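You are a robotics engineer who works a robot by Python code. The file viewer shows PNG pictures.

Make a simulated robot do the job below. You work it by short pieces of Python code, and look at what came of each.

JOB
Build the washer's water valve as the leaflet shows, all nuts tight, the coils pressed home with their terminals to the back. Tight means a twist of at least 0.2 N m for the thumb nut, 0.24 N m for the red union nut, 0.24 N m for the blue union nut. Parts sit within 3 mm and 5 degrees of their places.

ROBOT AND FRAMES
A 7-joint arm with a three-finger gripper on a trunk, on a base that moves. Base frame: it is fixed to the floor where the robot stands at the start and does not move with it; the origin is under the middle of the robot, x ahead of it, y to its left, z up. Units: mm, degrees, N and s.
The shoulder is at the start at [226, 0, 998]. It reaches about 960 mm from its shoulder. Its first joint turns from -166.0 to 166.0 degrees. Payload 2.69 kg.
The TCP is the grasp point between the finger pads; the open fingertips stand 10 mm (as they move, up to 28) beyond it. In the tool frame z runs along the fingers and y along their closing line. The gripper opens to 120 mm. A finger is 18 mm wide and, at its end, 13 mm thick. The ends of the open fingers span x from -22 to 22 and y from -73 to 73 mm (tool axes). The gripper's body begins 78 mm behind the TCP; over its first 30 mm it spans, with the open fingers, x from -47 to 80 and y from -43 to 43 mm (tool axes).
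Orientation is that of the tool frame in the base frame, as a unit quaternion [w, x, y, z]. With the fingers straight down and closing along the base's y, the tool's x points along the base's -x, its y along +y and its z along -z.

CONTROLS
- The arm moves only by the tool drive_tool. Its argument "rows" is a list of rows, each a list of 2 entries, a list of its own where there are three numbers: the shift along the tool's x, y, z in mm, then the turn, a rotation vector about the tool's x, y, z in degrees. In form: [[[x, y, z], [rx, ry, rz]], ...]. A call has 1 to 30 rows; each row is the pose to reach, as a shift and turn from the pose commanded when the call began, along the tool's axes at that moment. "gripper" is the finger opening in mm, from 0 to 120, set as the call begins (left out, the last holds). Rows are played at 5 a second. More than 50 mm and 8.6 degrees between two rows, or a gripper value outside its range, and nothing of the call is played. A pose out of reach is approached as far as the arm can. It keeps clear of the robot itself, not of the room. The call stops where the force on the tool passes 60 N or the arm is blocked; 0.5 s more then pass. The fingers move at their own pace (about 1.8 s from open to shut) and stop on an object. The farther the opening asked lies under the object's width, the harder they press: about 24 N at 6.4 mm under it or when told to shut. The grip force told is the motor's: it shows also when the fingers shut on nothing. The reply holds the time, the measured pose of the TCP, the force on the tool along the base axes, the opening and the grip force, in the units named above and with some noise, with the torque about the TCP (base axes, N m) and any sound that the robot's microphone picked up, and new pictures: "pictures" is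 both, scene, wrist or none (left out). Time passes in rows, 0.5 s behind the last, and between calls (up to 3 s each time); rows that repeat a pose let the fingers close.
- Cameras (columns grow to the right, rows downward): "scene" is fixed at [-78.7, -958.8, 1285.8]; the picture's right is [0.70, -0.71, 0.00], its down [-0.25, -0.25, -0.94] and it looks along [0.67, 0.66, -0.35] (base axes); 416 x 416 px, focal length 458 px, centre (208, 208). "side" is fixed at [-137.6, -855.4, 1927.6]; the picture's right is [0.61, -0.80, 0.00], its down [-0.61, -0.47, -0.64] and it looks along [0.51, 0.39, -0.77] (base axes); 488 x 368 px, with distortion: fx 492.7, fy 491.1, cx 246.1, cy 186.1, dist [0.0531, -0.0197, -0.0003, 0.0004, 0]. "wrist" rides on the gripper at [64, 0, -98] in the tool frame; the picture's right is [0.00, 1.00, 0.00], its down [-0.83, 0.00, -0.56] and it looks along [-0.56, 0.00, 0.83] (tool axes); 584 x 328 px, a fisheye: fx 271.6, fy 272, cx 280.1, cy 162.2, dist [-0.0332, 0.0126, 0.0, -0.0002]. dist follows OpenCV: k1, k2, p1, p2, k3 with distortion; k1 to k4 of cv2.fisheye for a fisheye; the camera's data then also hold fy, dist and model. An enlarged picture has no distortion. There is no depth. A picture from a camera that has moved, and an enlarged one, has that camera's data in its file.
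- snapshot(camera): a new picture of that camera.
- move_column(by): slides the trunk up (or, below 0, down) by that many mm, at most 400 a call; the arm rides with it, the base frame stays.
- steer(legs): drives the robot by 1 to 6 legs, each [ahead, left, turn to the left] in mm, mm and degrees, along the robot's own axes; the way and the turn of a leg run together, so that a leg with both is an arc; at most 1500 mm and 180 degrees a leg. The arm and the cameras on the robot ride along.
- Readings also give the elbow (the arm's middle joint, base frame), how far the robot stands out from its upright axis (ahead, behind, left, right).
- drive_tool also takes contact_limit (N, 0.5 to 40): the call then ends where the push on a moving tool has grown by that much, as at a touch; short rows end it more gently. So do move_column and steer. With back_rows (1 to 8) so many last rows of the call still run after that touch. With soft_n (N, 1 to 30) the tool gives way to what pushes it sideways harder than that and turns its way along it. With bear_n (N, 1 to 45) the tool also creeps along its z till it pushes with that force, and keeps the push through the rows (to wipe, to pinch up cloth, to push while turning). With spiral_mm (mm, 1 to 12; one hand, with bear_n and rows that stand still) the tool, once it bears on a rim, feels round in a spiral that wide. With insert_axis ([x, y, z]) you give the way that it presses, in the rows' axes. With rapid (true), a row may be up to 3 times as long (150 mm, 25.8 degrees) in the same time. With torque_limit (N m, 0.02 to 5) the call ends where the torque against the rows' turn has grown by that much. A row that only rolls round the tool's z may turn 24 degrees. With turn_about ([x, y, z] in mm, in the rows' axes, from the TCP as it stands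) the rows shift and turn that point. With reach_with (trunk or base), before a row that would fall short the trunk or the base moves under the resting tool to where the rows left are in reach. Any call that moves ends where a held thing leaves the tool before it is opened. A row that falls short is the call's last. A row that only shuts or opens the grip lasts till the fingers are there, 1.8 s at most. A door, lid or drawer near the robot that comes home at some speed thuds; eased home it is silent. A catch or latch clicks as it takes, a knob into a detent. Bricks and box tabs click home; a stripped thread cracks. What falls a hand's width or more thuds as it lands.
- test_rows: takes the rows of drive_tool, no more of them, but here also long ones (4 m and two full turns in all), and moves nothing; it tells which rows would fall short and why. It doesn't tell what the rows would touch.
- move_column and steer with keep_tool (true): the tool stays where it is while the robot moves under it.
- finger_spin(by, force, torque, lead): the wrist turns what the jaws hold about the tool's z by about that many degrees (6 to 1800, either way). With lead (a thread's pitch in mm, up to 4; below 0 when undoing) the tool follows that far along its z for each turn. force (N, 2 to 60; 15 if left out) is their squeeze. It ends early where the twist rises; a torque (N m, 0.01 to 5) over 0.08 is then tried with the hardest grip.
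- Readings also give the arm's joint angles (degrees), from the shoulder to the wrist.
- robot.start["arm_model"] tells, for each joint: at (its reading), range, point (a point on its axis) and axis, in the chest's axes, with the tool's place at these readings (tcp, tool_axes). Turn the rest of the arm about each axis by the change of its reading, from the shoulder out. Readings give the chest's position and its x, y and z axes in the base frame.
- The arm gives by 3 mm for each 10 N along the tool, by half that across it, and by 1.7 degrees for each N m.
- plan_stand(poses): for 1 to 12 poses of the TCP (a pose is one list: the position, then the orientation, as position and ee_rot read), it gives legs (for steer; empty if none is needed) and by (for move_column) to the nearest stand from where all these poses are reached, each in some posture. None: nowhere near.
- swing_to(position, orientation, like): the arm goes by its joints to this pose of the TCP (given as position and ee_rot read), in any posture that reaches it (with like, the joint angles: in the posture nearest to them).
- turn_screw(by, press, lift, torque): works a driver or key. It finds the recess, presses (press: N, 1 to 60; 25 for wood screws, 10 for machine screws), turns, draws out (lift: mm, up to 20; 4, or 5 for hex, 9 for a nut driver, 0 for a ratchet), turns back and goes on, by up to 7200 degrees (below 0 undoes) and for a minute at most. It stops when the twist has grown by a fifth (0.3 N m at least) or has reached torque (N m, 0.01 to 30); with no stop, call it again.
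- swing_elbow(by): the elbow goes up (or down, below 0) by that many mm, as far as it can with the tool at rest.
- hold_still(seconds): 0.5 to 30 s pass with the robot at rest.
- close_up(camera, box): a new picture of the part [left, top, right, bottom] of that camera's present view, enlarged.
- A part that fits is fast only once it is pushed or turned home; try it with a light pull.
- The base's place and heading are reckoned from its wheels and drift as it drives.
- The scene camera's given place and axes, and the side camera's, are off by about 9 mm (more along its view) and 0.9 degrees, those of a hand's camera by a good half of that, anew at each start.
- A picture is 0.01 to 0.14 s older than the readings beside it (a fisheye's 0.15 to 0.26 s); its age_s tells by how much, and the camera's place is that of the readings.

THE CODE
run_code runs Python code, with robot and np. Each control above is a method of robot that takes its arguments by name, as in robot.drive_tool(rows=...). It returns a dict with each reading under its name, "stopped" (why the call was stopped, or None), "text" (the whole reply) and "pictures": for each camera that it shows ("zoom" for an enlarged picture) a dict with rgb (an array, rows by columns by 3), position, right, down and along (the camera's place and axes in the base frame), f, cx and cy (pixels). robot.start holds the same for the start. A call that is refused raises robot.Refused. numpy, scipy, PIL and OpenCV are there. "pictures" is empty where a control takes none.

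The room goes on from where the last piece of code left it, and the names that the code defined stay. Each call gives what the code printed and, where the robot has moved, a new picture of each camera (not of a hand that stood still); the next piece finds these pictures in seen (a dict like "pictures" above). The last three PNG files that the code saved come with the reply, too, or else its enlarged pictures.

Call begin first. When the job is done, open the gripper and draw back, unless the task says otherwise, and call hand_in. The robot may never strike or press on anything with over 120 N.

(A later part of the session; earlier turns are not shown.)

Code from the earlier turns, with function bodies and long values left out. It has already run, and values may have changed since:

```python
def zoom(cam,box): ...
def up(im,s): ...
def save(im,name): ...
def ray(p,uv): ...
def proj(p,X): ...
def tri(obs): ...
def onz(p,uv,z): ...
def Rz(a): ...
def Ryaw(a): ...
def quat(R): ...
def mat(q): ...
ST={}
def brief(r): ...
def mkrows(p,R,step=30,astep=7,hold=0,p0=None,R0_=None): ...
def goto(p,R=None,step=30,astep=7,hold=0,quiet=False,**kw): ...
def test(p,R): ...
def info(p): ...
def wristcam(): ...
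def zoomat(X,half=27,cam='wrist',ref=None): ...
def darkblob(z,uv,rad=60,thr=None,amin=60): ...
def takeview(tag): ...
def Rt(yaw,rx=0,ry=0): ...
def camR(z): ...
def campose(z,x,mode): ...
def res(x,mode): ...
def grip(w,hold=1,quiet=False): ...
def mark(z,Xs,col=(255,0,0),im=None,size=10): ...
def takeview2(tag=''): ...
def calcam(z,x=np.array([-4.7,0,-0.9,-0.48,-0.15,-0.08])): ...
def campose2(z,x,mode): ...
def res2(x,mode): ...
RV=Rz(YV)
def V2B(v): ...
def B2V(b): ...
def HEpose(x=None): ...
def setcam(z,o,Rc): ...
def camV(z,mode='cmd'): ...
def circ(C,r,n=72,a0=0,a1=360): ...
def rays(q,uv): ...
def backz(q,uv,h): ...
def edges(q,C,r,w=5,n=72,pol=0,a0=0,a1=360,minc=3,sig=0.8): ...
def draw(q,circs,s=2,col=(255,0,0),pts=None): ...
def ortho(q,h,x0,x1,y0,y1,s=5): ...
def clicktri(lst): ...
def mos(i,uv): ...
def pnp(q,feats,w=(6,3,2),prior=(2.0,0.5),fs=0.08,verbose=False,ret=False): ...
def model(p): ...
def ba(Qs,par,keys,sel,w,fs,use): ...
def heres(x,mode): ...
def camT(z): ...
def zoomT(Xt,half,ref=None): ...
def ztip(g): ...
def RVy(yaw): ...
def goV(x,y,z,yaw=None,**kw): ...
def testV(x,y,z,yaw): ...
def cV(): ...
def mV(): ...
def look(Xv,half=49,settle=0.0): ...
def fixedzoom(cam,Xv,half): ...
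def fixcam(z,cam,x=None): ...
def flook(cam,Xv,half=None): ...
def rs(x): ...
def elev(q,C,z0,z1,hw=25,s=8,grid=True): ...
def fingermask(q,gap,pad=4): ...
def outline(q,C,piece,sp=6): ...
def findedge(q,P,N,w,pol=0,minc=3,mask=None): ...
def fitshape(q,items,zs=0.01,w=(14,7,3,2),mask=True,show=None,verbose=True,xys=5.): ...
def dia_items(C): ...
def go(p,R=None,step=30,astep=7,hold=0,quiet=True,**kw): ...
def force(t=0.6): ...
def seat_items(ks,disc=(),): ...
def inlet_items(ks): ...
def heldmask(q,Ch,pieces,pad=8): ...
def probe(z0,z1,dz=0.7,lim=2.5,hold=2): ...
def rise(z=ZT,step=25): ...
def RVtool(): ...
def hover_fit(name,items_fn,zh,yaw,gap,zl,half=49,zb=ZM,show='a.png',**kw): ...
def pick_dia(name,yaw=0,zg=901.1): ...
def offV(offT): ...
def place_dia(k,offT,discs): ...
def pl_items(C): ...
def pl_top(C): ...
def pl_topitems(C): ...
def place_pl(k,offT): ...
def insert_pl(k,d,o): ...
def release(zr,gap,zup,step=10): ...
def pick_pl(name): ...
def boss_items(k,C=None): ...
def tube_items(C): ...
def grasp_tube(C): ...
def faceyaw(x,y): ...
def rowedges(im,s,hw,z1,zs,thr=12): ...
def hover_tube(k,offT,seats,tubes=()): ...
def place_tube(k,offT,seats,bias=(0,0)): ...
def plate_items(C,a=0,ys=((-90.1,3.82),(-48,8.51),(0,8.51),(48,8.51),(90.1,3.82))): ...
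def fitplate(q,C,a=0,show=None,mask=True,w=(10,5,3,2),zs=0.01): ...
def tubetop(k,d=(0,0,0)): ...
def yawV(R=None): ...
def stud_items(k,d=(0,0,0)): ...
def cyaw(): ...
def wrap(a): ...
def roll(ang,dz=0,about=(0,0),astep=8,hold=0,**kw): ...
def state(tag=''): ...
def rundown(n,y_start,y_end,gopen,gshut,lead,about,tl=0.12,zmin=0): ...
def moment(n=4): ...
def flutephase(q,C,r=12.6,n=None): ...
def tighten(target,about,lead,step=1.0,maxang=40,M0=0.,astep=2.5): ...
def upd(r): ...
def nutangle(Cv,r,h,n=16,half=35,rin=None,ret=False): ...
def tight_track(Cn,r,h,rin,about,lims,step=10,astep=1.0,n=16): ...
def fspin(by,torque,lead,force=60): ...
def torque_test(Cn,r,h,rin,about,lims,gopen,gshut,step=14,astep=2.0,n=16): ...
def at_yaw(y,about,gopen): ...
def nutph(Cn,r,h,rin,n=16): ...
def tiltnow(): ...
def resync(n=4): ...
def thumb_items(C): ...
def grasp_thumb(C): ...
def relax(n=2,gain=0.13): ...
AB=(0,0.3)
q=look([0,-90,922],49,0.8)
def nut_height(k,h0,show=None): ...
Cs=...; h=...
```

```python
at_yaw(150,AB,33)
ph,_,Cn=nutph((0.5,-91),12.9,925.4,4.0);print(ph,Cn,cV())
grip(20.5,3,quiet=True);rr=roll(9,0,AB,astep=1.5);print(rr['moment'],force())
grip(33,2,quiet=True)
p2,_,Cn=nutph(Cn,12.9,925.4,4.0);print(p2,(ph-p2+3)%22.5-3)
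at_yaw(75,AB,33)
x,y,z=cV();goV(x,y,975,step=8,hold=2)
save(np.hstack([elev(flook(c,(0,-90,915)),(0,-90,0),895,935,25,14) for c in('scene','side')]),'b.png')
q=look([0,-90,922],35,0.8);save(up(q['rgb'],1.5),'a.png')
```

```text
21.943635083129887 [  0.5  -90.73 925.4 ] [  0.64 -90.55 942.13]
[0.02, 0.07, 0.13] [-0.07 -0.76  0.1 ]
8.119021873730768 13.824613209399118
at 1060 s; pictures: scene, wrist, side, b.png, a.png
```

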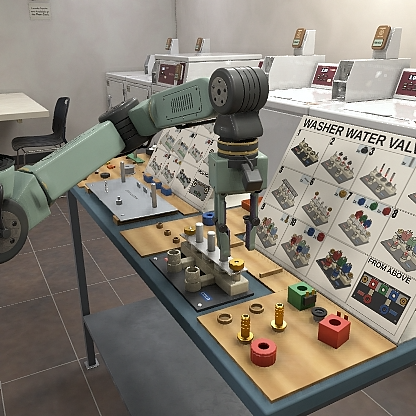

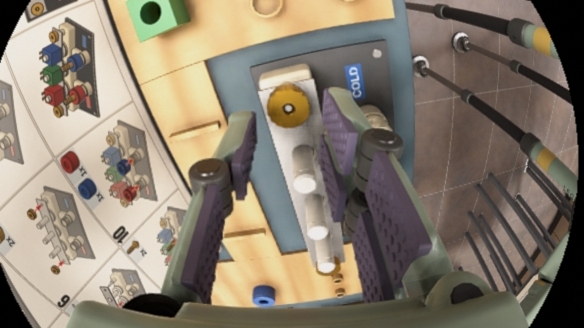

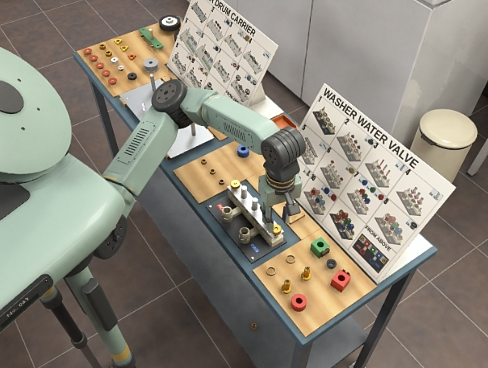

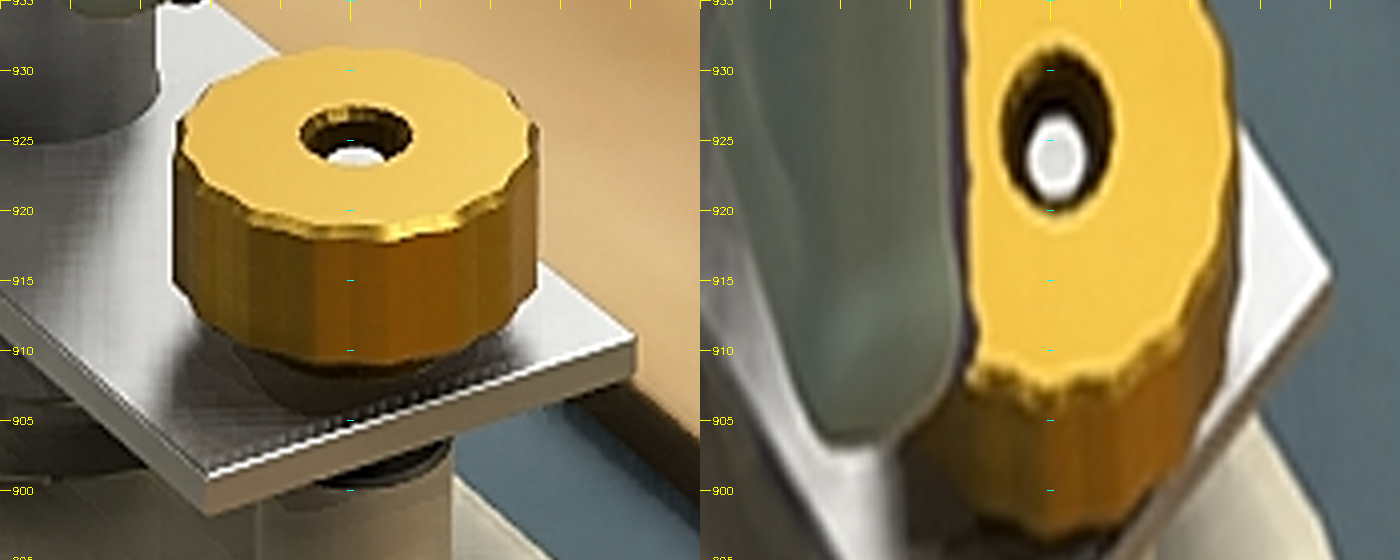

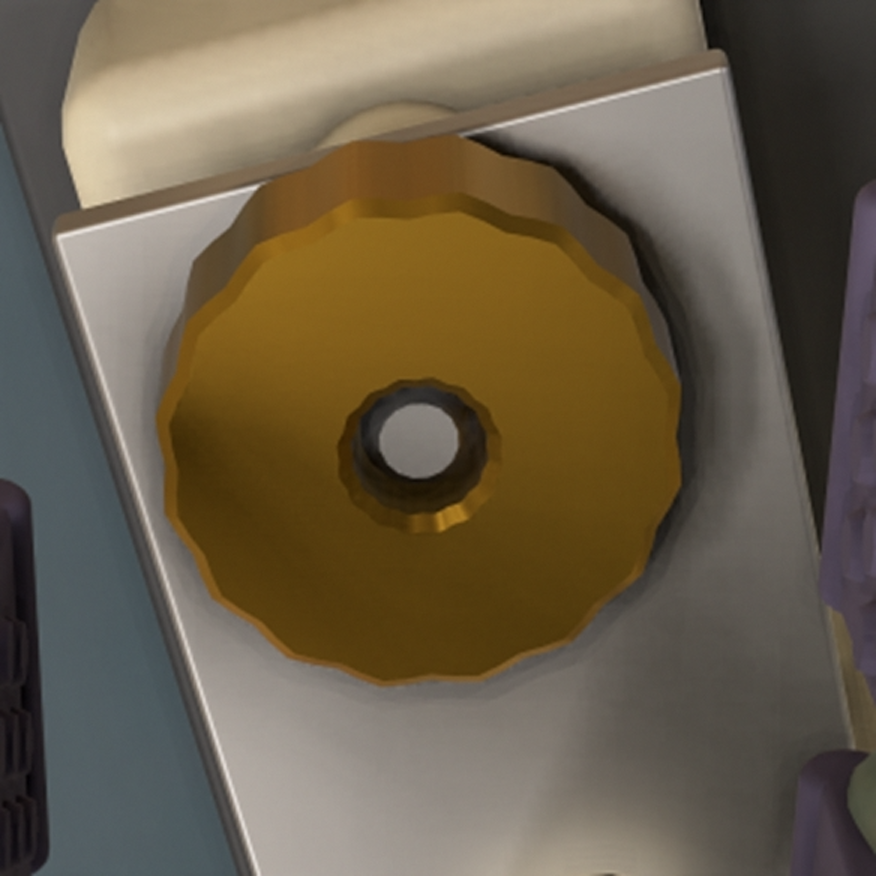

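```python
rise();goV(60,-120,1030,75,hold=2)
def platepics(name):
    save(np.hstack([elev(flook('scene',(0,yy,915)),(0,yy,0),880,955,22,8) for yy in(90,48,0,-48,-90)]),name)
platepics('b.png')
qs=flook('scene',(0,0,905),58);save(up(qs['rgb'],2.5),'a.png')
```

```text
at 1062 s; pictures: scene, wrist, side, b.png, a.png
```

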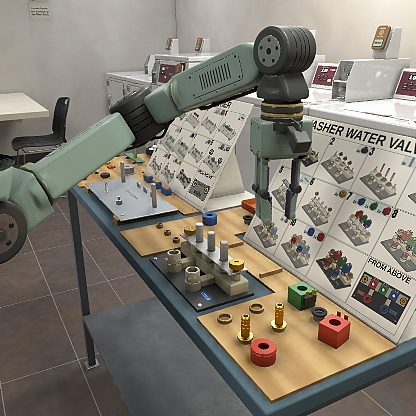

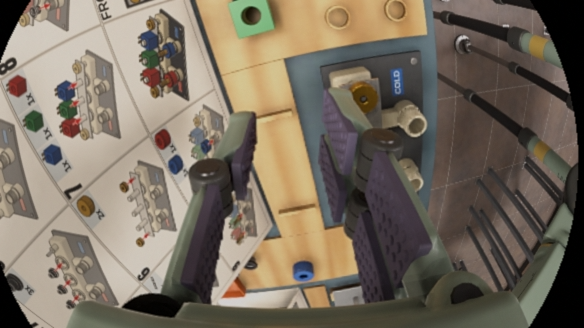

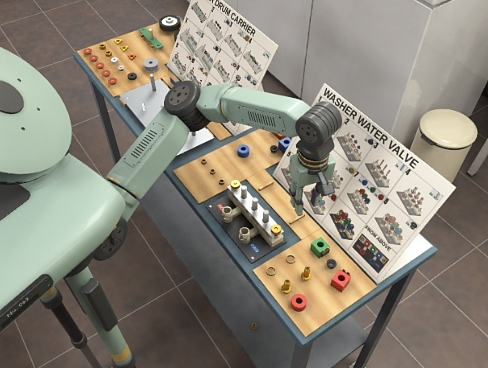

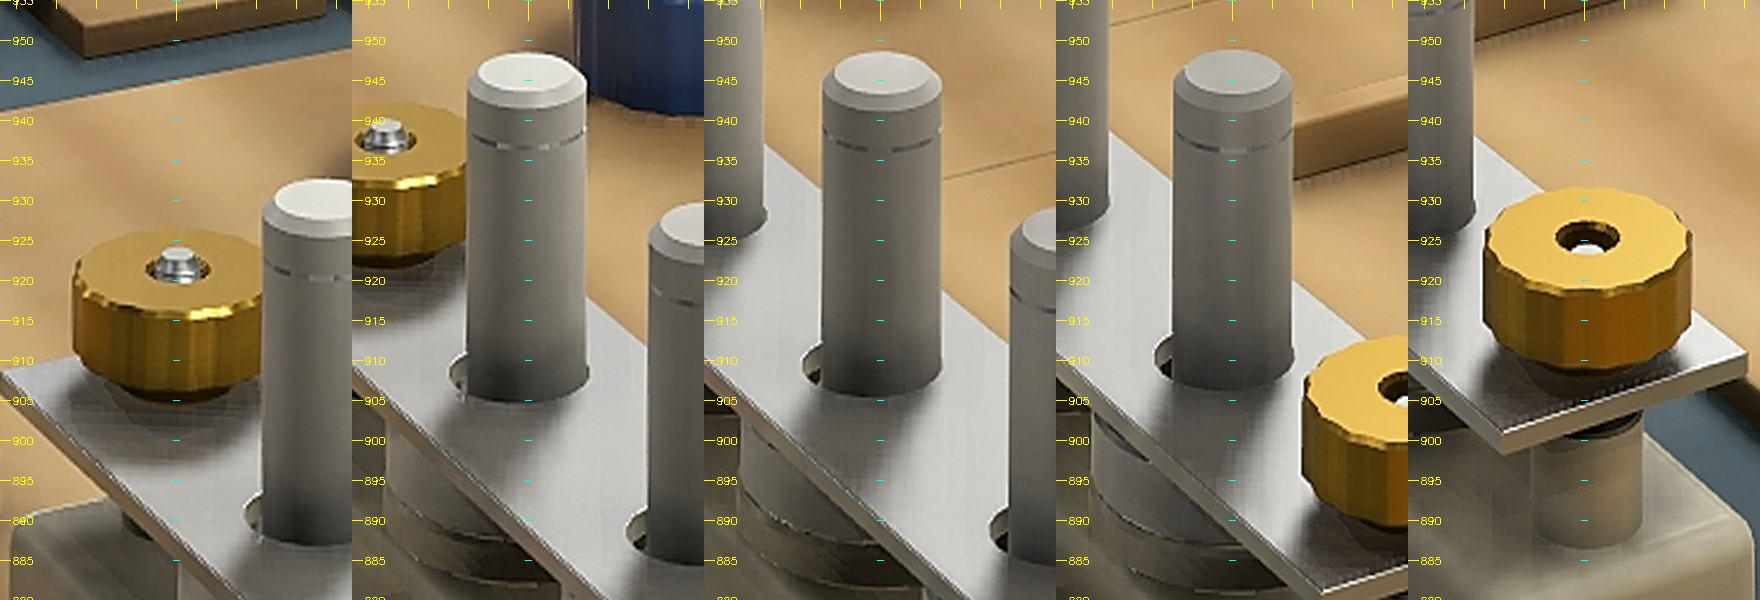

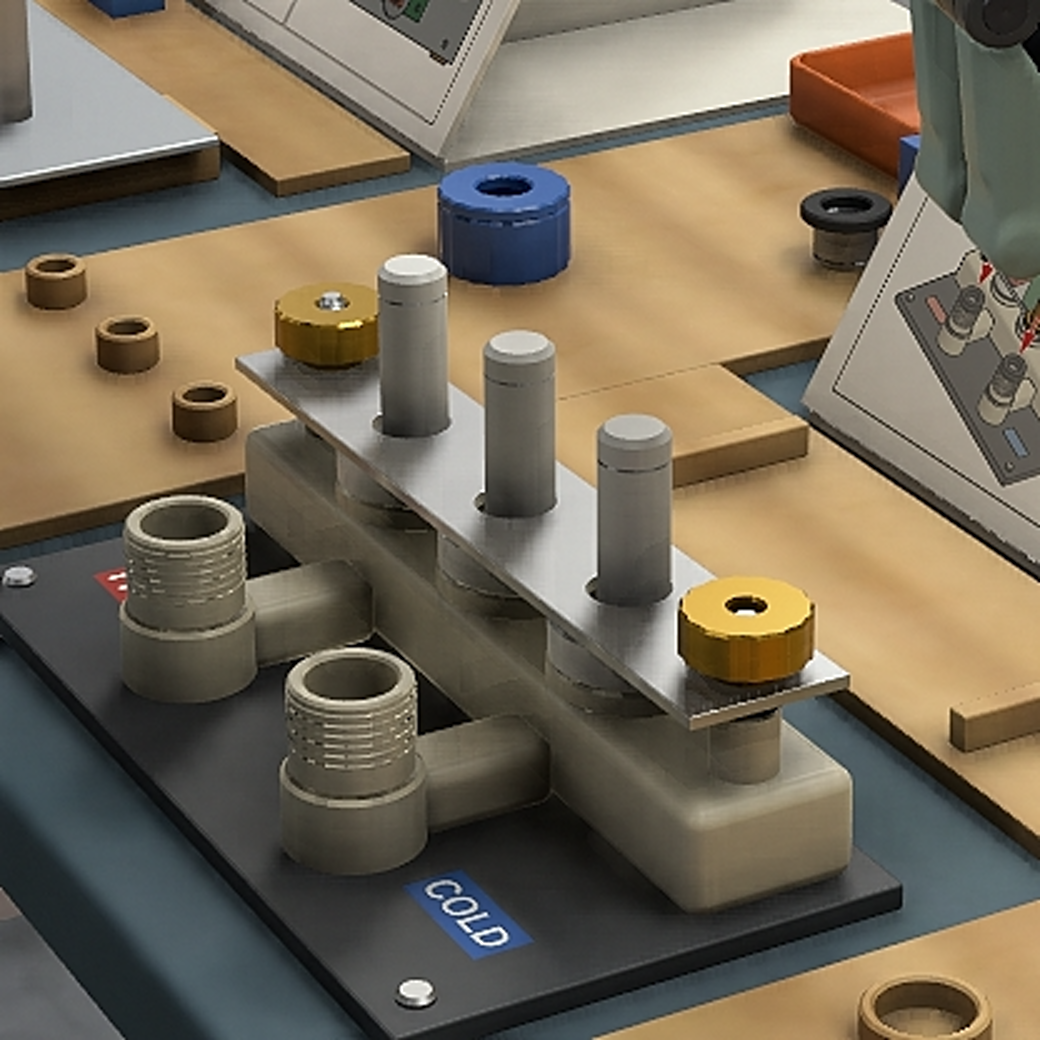

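```python
def over_nut(k,yaw,h,gap=34,zt=None):
    """bring the open hand down round the thumb nut on stud k, centred by camera"""
    rise();goV(0,90*k,cV()[2],yaw,gripper=gap);goV(0,90*k,975,step=12,contact_limit=5)
    q=look([0,90*k,h],35,0.9);C=np.array([0,90.*k,h]);C=C+fitshape(q,[(C,[(4.0,0)],0),(C,[(12.9,-9),(12.9,-0.7),(12.3,0)],0)],w=(30,14,6,3,2),mask=None)
    o=offV(np.array([0,0.3,0]));zt=zt or h+17.5
    goV(C[0]-o[0],C[1]-o[1],zt,step=5,contact_limit=4)
    q=look([0,90*k,h],35,0.9);C=C+fitshape(q,[(C,[(4.0,0)],0),(C,[(12.9,-9),(12.9,-0.7),(12.3,0)],0)],w=(16,8,3,2),show='a.png')
    goV(C[0]-o[0],C[1]-o[1],zt,step=3);return C
resync()
C=over_nut(-1,75,925.4);print(C,tiltnow())
ph,_,Cn=nutph(C,12.9,925.4,4.0)
grip(12,3);print(force())
for i in range(5):
    rr=roll(-22.5,-0.06,AB,astep=2.5);print(rr['moment'][2],end=' ')
    p2,_,Cn=nutph(Cn,12.9,925.4,4.0);print('phase change',round((p2-ph+11)%22.5-11,1));ph=p2
print(nut_height(-1,925.6,'b.png'))
```

```text
resync [-2.36  1.26  0.5 ] [ 0.   -0.16  0.18]
fit shift [ 1.15 -1.58  0.  ] n 143 inl 0.64 bias px -0.21
fit shift [-0.55 -0.64  0.  ] n 176 inl 0.61 bias px -0.15
[  0.6  -92.22 925.4 ] [ 0.17 -0.16]
t 1074.8 p [460.6, -498.6, 942.9] F [-1.8, 1.2, -0.5] M [0.04, 0.01, -0.02] gap 25.3 gf 24.0 stop None
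[-2.94  0.63  0.5 ]
-0.1 phase change -3.7
-0.15 phase change -1.4
-0.06 phase change -1.0
-0.19 phase change -1.6
-0.11 phase change 1.5
(np.float64(925.5286939388141), array([  1.38, -91.88, 923.5 ]))
at 1093 s; pictures: scene, wrist, side, a.png, b.png
```

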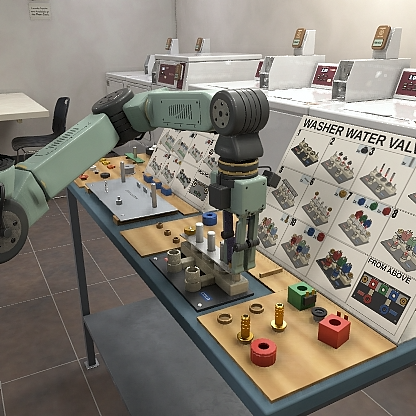

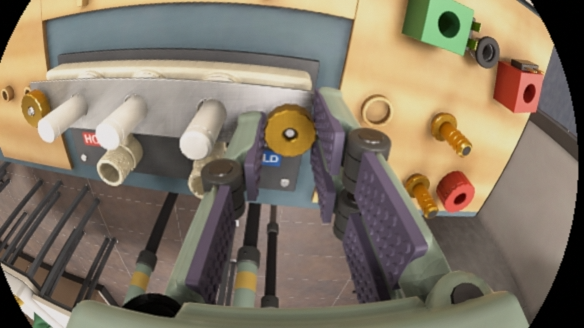

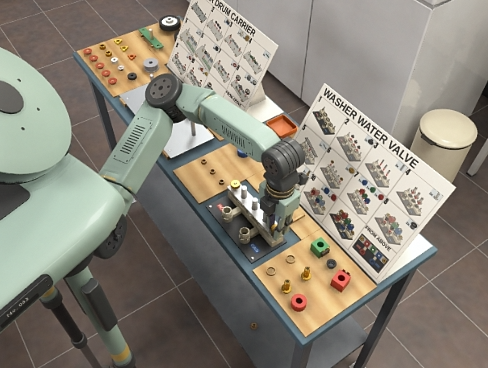

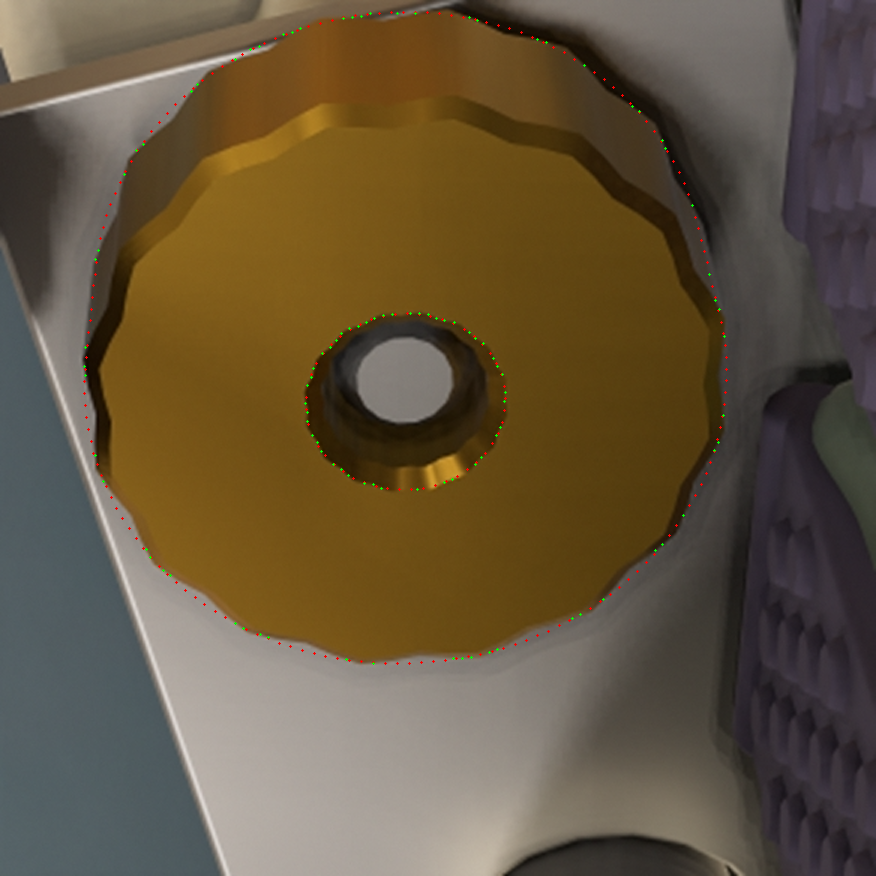

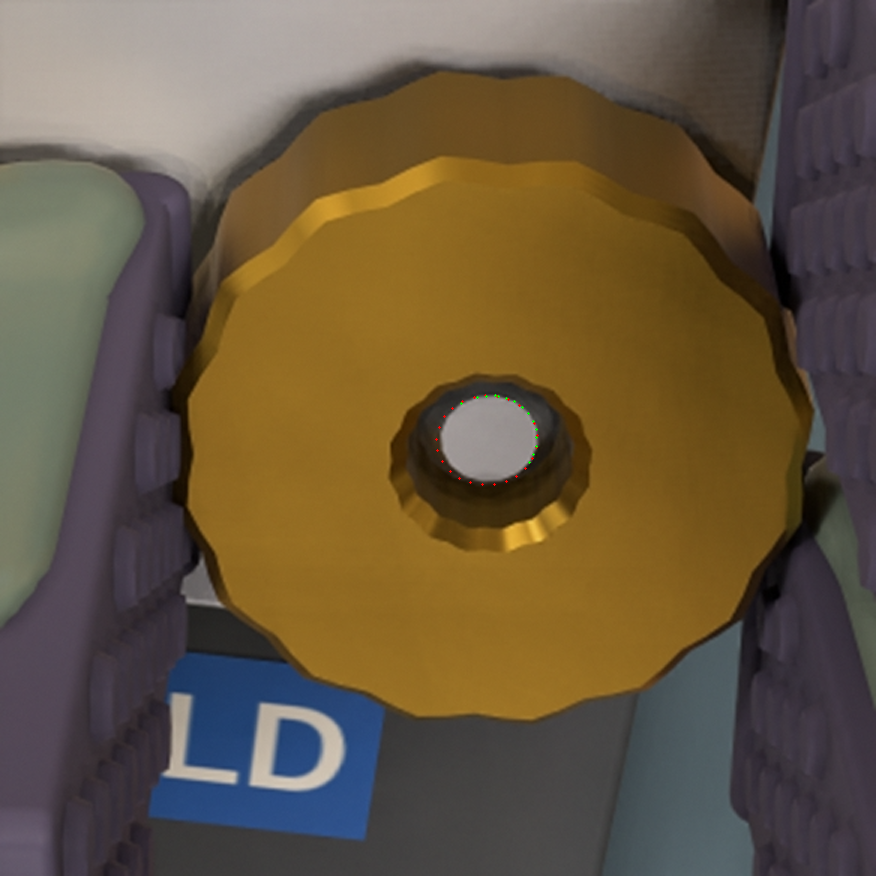

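```python
relax(2)
for i in range(4):
    rr=roll(-15,-0.04,AB,astep=2.5);print(rr['moment'][2],end=' ')
    p2,_,Cn=nutph(Cn,12.9,925.6,4.0);print('nut turned',round((p2-ph+3)%22.5-3,1),np.round(force(0.5),1));ph=p2
print(nut_height(-1,925.7,'b.png'),cyaw())
```

```text
side force [-0.29 -0.41 -0.3 ]
-0.14 nut turned 14.9 [-1.8  2.6  0. ]
-0.14 nut turned 14.7 [ 0.8  0.5 -0.3]
-0.07 nut turned 14.9 [-0.1 -0.4 -0.2]
-0.1 nut turned 15.1 [ 0.2 -0.2 -0.1]
(np.float64(925.7588920273652), array([  0.65, -90.39, 923.5 ])) -112.5
at 1109 s; pictures: scene, wrist, side, b.png
```

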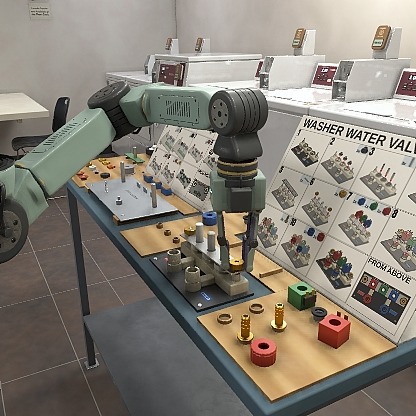

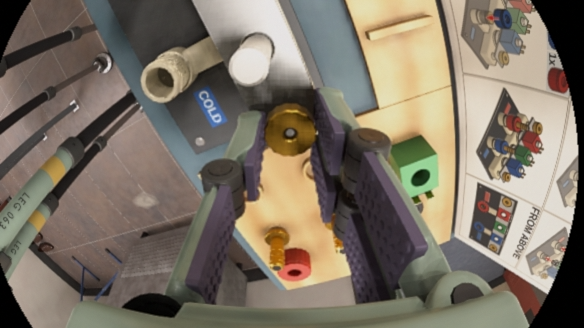

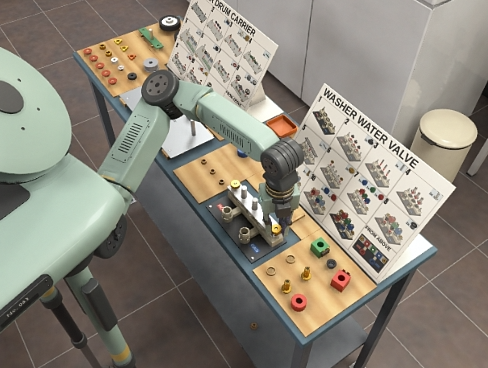

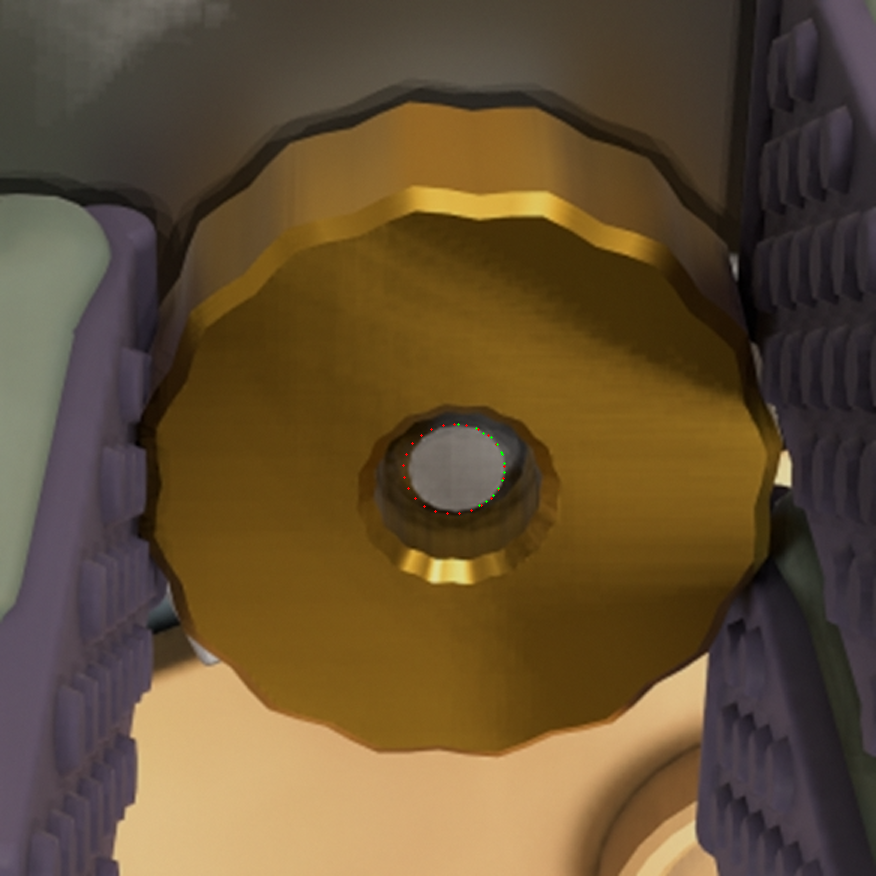

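```python
grip(34,3,quiet=True);x,y,z=cV();goV(x,y,985,step=10);rise()
goV(0,-30,1012,150);goV(0,40,1012,50);goV(0,90,1012,-45)
C=over_nut(1,-45,921.3,zt=938.5);print(C,tiltnow())
ph,_,Cn=nutph(C,12.9,921.3,4.0)
grip(12,3);relax(2)
def loosen(Cn,h,n,step=15,astep=1.5):
    global ph;tot=0
    for i in range(n):
        rr=roll(-step,0,AB,astep=astep)
        p2,_,Cn=nutph(Cn,12.9,h,4.0);dp=(p2-ph+3)%22.5-3;ph=p2;tot+=dp;print('Mz',rr['moment'][2],'nut turned',round(dp,1),'sum',round(tot,1),(np.array(ST['r']['contact_force'])@RV).round(1))
    return Cn
Cn=loosen(Cn,921.3,10)
print(nut_height(1,921.4,'b.png'),cyaw())
```

```text
fit shift [-0.1  -0.59  0.  ] n 168 inl 0.68 bias px -0.2
fit shift [-0.3  -0.64 -0.  ] n 179 inl 0.65 bias px -0.03
[ -0.4   88.77 921.3 ] [ 0.22 -0.05]
t 1130.9 p [516.8, -325.7, 938.5] F [0.5, 1.9, -0.3] M [0.02, 0.02, 0.06] gap 24.9 gf 23.7 stop None
side force [ 1.78  0.68 -0.7 ]
Mz -0.17 nut turned 4.0 sum 4.0 [ 2.6 -2.1  0.8]
Mz -0.19 nut turned 3.4 sum 7.4 [ 2.9 -0.8 -0.4]
Mz -0.18 nut turned 3.0 sum 10.4 [0.8 0.6 1. ]
Mz -0.14 nut turned 3.9 sum 14.3 [ 2.7 -1.8  0.7]
Mz -0.09 nut turned 3.5 sum 17.8 [ 0.2  0.4 -1.1]
Mz -0.22 nut turned 4.0 sum 21.8 [ 1.2  2.7 -0.4]
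Mz -0.18 nut turned 2.9 sum 24.7 [ 2.4 -2.1  0.6]
Mz -0.03 nut turned 3.1 sum 27.8 [-0.3 -0.4  0. ]
Mz -0.1 nut turned 2.2 sum 30.0 [1.1 1.2 0.4]
Mz -0.13 nut turned 4.7 sum 34.7 [-0.3  0.2 -0.2]
(np.float64(921.9593047585354), array([  0.4 ,  88.13, 923.5 ])) -255.00000000000003
at 1170 s; pictures: scene, wrist, side, a.png, b.png
```

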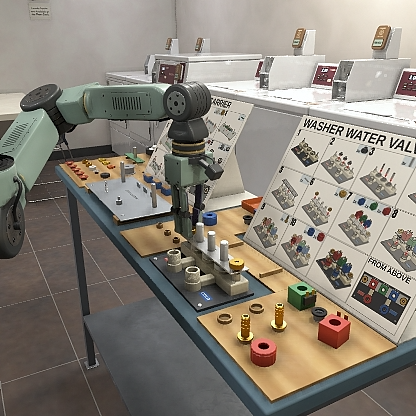

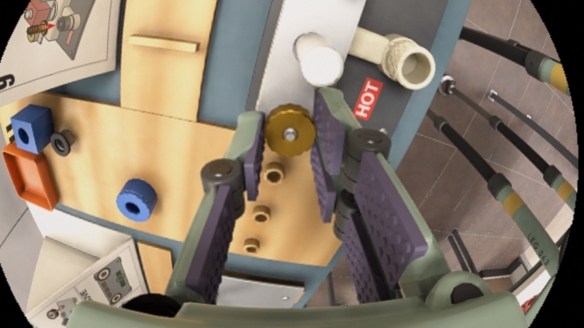

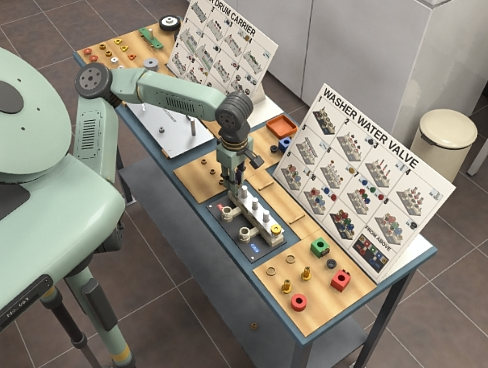

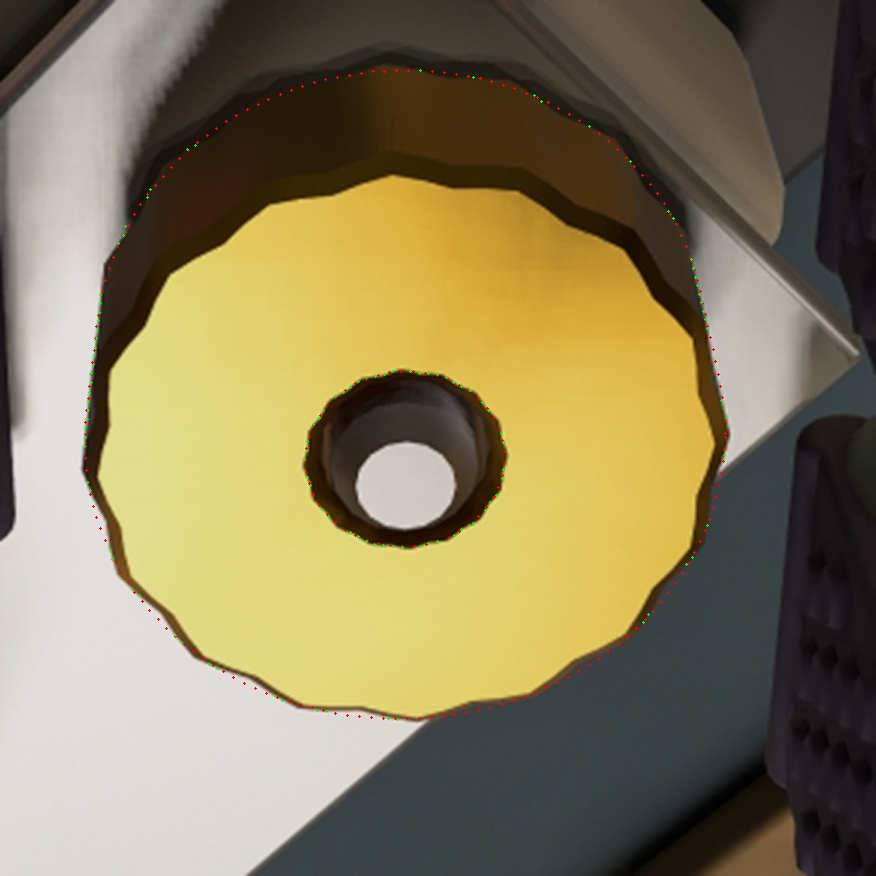

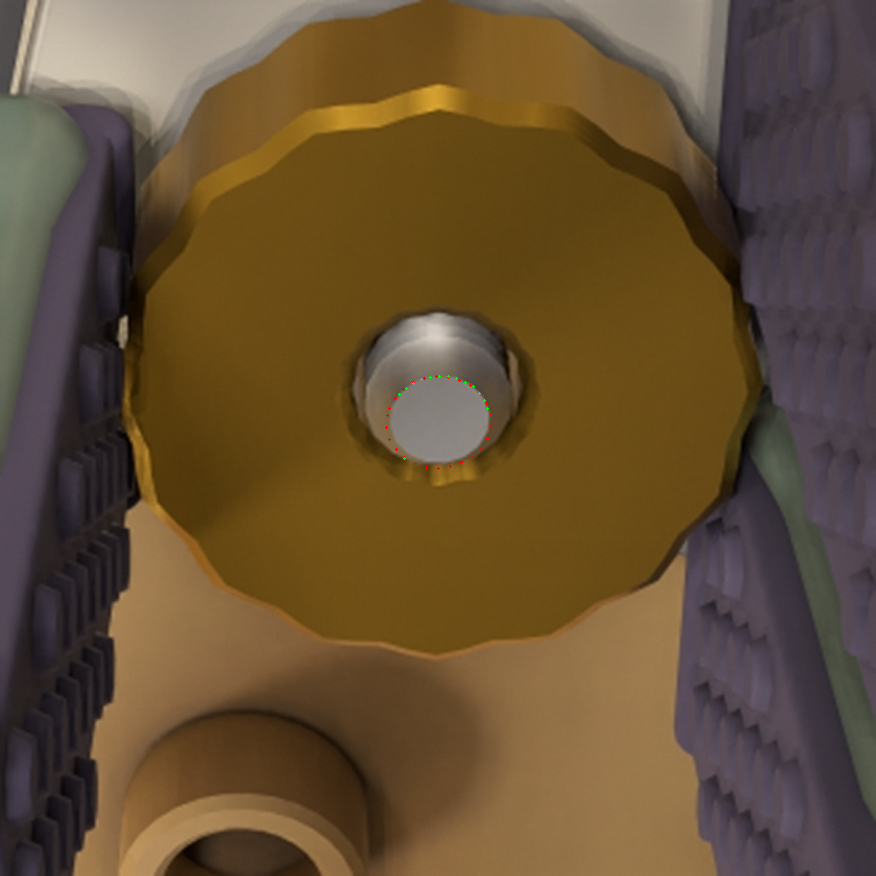

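```python
def loosen(Cn,h,n,step=15,astep=1.0):
    global ph;tot=0;L=[]
    for i in range(n):
        rr=roll(-step,0,AB,astep=astep)
        p2,_,Cn=nutph(Cn,12.9,h,4.0);dp=(p2-ph+3)%22.5-3;ph=p2;tot+=dp;L.append('%.1f/%.2f'%(dp,rr['moment'][2]))
    print(' '.join(L),'sum',round(tot,1))
    return Cn,tot
def recentre(Cn):
    o=offV(np.array([0,0.3,0]));x,y,z=cV();goV(Cn[0]-o[0],Cn[1]-o[1],z,step=3)
TOT=35
for s_ in range(3):
    at_yaw(30,AB,33);at_yaw(-45,AB,33)
    ph,_,Cn=nutph(Cn,12.9,921.3+TOT/360,4.0);recentre(Cn)
    grip(12,3,quiet=True)
    Cn,t=loosen(Cn,921.3+TOT/360,10);TOT+=t
    if t>140: break
print(TOT)
save(zoomT([0,0.3,20],35)['rgb'],'a.png')
```

```text
4.4/-0.26 5.3/-0.14 4.2/-0.12 5.6/-0.25 10.6/-0.19 4.0/-0.15 5.0/-0.06 9.9/-0.15 12.8/-0.13 13.3/-0.14 sum 75.1
7.7/-0.12 13.6/-0.12 14.9/-0.06 13.4/-0.10 14.8/-0.03 14.6/-0.06 15.7/-0.07 14.2/-0.05 12.2/0.02 16.1/0.00 sum 137.0
14.6/-0.03 14.8/-0.05 14.1/-0.09 16.2/-0.03 14.7/-0.05 14.8/0.01 14.1/-0.04 15.7/-0.06 14.8/-0.01 12.6/-0.02 sum 146.3
393.42702714259235
at 1331 s; pictures: scene, wrist, side, a.png
```

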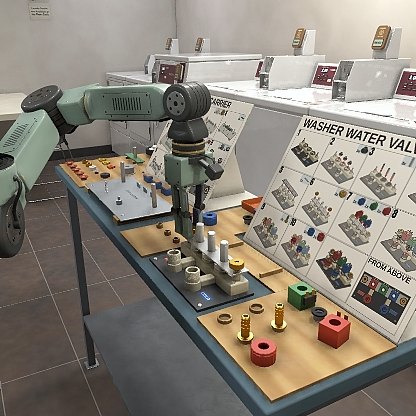

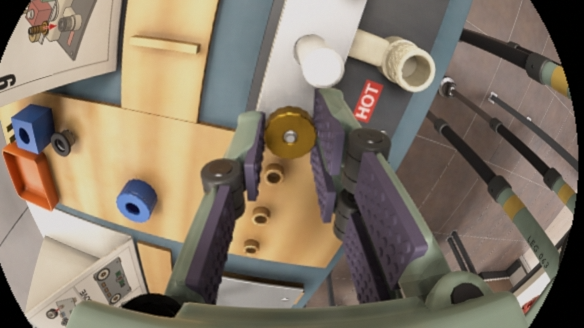

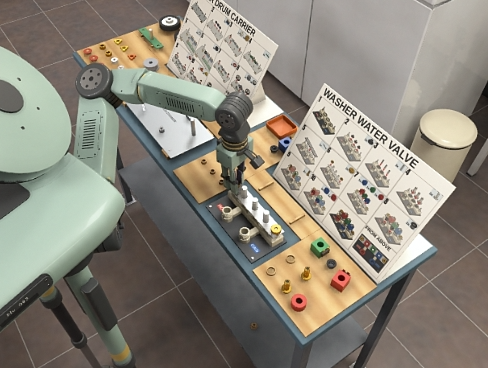

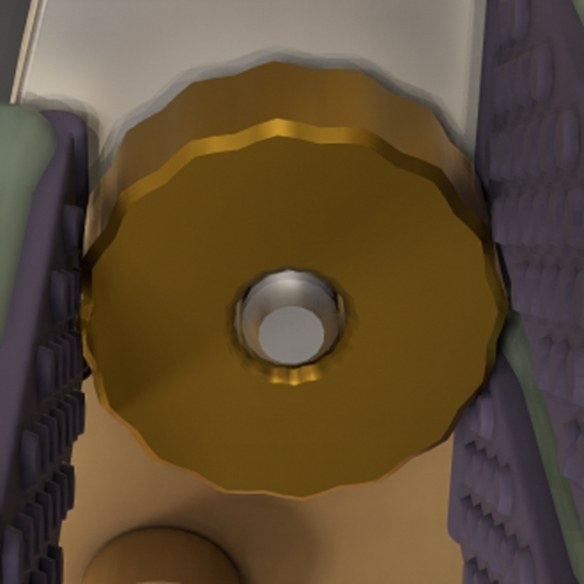

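```python
grip(34,3,quiet=True);x,y,z=cV();goV(x,y,985,step=10);rise();goV(60,-20,1030,100,hold=2)
platepics('b.png')
```

```text
at 1336 s; pictures: scene, wrist, side, b.png
```

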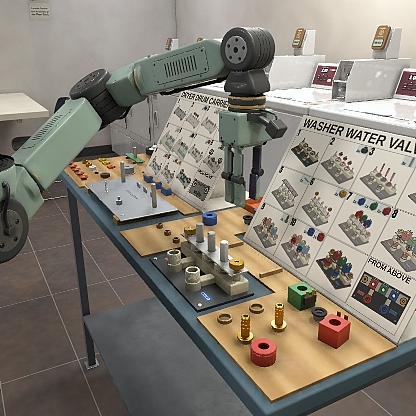

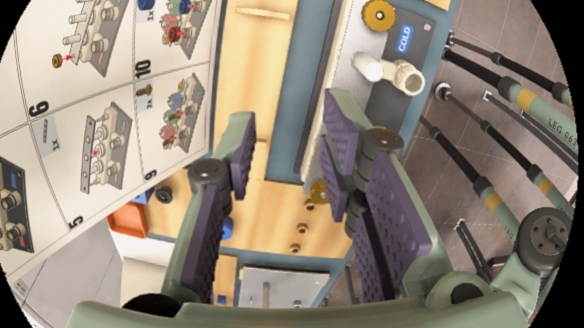

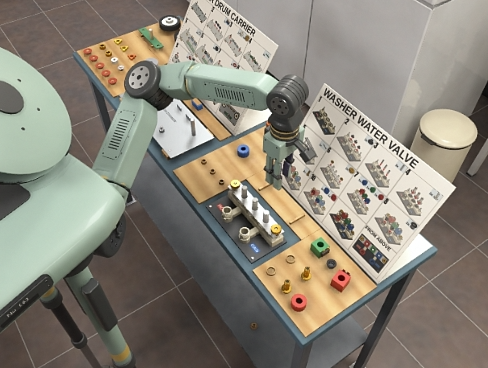

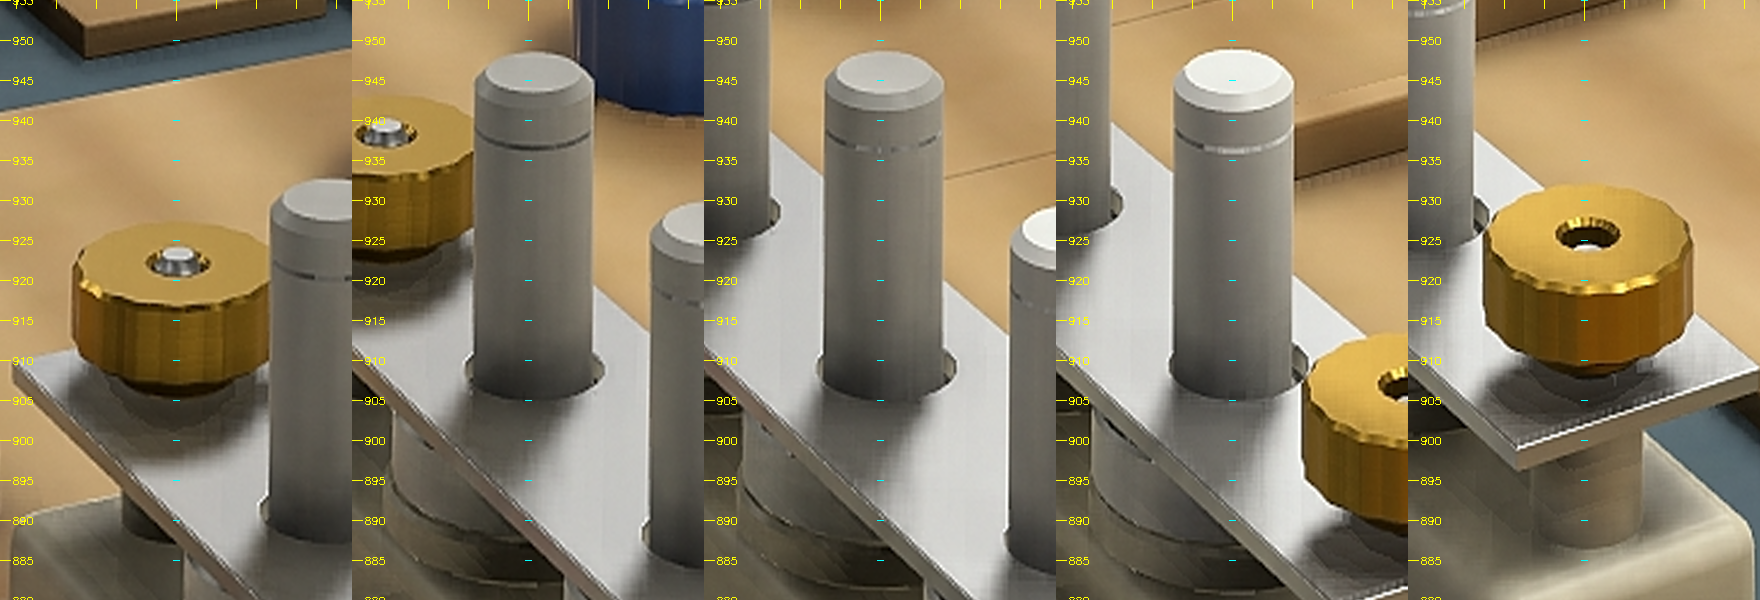

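```python
def nut_height(k,h0,show=None):
    q=look([0,90*k,922],35,0.9);Ct=cV()+offV(np.array([0.2,0.3,0]));Ct[2]=h0
    Cn=Ct+fitshape(q,[(Ct,[(4.0,0)],0),(Ct,[(12.9,-9),(12.9,-0.7),(12.3,0)],0)],w=(20,10,4,2),verbose=False)
    Cs=np.array([Cn[0],Cn[1],923.5])
    Cs=Cs+fitshape(q,[(Cs,[(1.95,0)],0)],w=(8,4,2),verbose=False,mask=None,show=show)
    v=Cn-q['position'];u=v[:2]/np.linalg.norm(v[:2]);t=((Cs[:2]-q['position'][:2])@u)/(v[:2]@u)
    return q['position'][2]+t*v[2],Cs
goV(0,-60,1012,100);resync()
C=over_nut(-1,160,925.7,zt=943.2);h=925.7
for i in range(7):
    at_yaw(248,AB,33)
    grip(20.5,3,quiet=True)
    r=roll(176,0.49,AB,astep=8,hold=1,torque_limit=0.2);state(i)
    grip(33,2,quiet=True)
    h,Cs=nut_height(-1,h-0.49,'a.png');print('nut top',round(h,2),Cs[:2],cV())
    if np.linalg.norm(Cs[:2]-cV()[:2])<1.5:
        o=offV(np.array([0,0.3,0]));x,y,z=cV();goV(x+.6*(Cs[0]-o[0]-x),y+.6*(Cs[1]-o[1]-y),z,step=3)
    if r['stopped'] or h<922.5: break
```

```text
resync [-1.59  1.35  0.65] [-0.   -0.   -0.24]
fit shift [ 0.98 -0.76  0.  ] n 153 inl 0.53 bias px -0.13
fit shift [-0.04 -0.09  0.  ] n 180 inl 0.63 bias px -0.21
0 yaw 71.6 cmd z 942.7 meas z 943.4 F [-1.3 -1.7 -0.1] M [0.03, 0.15, 0.02] gap 25.3 gf 13.6 q7 23.5
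nut top 925.27 [  0.09 -91.52] [  1.23 -90.94 942.71]
1 yaw 71.8 cmd z 942.2 meas z 943.1 F [-0.1  0.4  1. ] M [0.01, -0.01, 0.01] gap 24.8 gf 13.5 q7 22.8
nut top 924.8 [  0.37 -91.93] [  0.72 -91.34 942.22]
2 yaw 71.7 cmd z 941.7 meas z 941.1 F [-0.2  0.9 -0.1] M [0.0, 0.03, 0.01] gap 25.2 gf 13.9 q7 23.5
nut top 924.31 [  0.43 -92.02] [  0.68 -91.75 941.73]
3 yaw 71.8 cmd z 941.2 meas z 941.9 F [-0.8  2.6 -0.3] M [0.02, -0.05, 0.04] gap 25.3 gf 14.2 q7 23.0
nut top 923.86 [  0.48 -91.48] [  0.7  -91.97 941.24]
4 yaw 71.7 cmd z 940.8 meas z 941.0 F [-0.3  0.9  0.1] M [0.03, 0.03, 0.02] gap 25.3 gf 13.6 q7 23.1
nut top 923.33 [  0.83 -90.89] [  0.74 -91.73 940.75]
5 yaw 71.3 cmd z 940.3 meas z 940.8 F [-1.2 -0.2  2. ] M [0.04, 0.02, 0.07] gap 25.3 gf 14.5 q7 23.4
nut top 922.83 [ -0.09 -90.96] [  0.96 -91.28 940.26]
6 yaw 71.7 cmd z 939.8 meas z 940.6 F [ 0.1 -0.7  0. ] M [0.01, 0.0, 0.07] gap 24.8 gf 13.4 q7 22.7
nut top 922.43 [  0.27 -91.5 ] [  0.5  -91.14 939.77]
at 1440 s; pictures: scene, wrist, side, a.png
```

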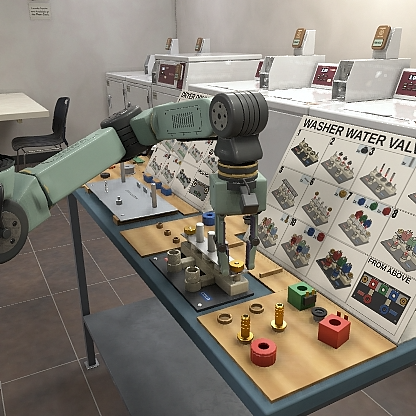

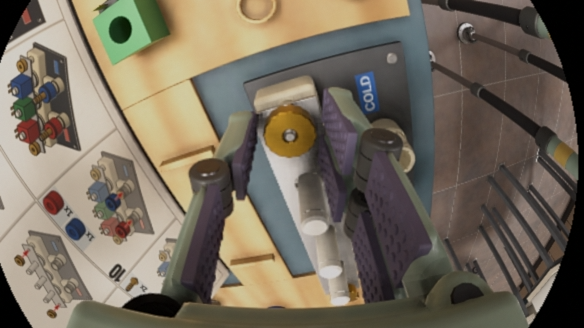

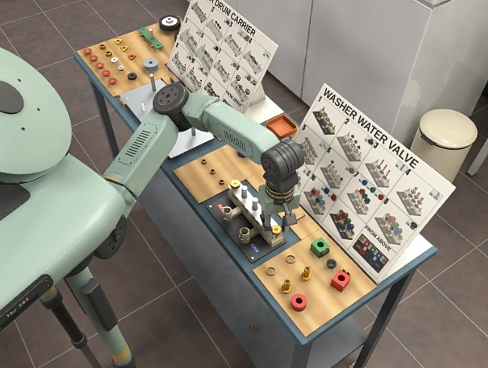

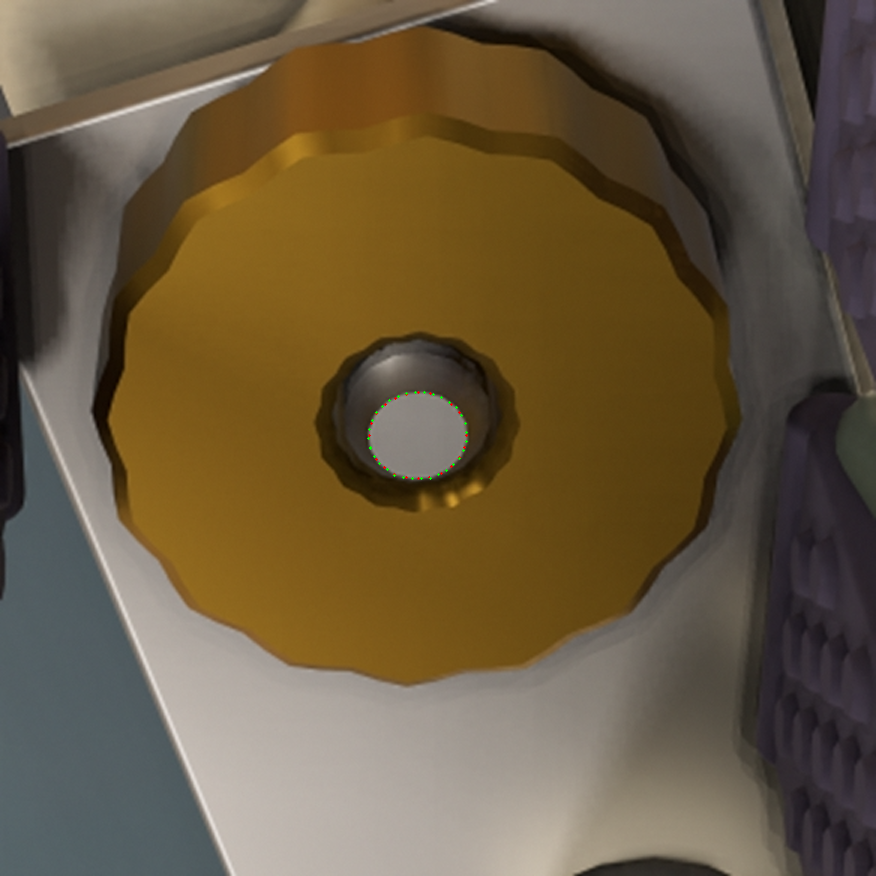

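```python
def tight_stroke(Cn,h,n,step=15,astep=1.5,r=12.9,rin=4.0,nf=16,lead=1.0,stopat=None):
    ph,_,Cn=nutph(Cn,r,h,rin,nf);tot=0;L=[];per=360/nf
    grip(12 if r<15 else 20,3,quiet=True)
    for i in range(n):
        rr=roll(step,0,AB,astep=astep)
        p2,_,Cn=nutph(Cn,r,h,rin,nf);dp=(ph-p2+3)%per-3;ph=p2;tot+=dp;L.append('%.1f/%.2f'%(dp,rr['moment'][2]))
        if stopat and tot>=stopat: break
    print(' '.join(L),'sum',round(tot,1),'F',force(0.5))
    return Cn,tot
at_yaw(160,AB,33);at_yaw(245,AB,33)
_,_,Cn=nutph(Cs,12.9,922.4,4.0);recentre(Cn)
Cn,t=tight_stroke(Cn,922.3,11,stopat=130)
grip(34,2,quiet=True);print(nut_height(-1,922.0,'a.png'))
```

```text
15.1/0.07 14.6/0.09 15.2/0.08 15.1/0.17 15.2/0.18 15.0/0.15 13.7/0.15 3.9/0.19 10.5/0.21 10.5/0.21 10.4/0.21 sum 139.2 F [-1.36 -3.59  0.3 ]
(np.float64(921.9662075170586), array([ -0.04, -91.45, 923.5 ]))
at 1491 s; pictures: scene, wrist, side, a.png
```

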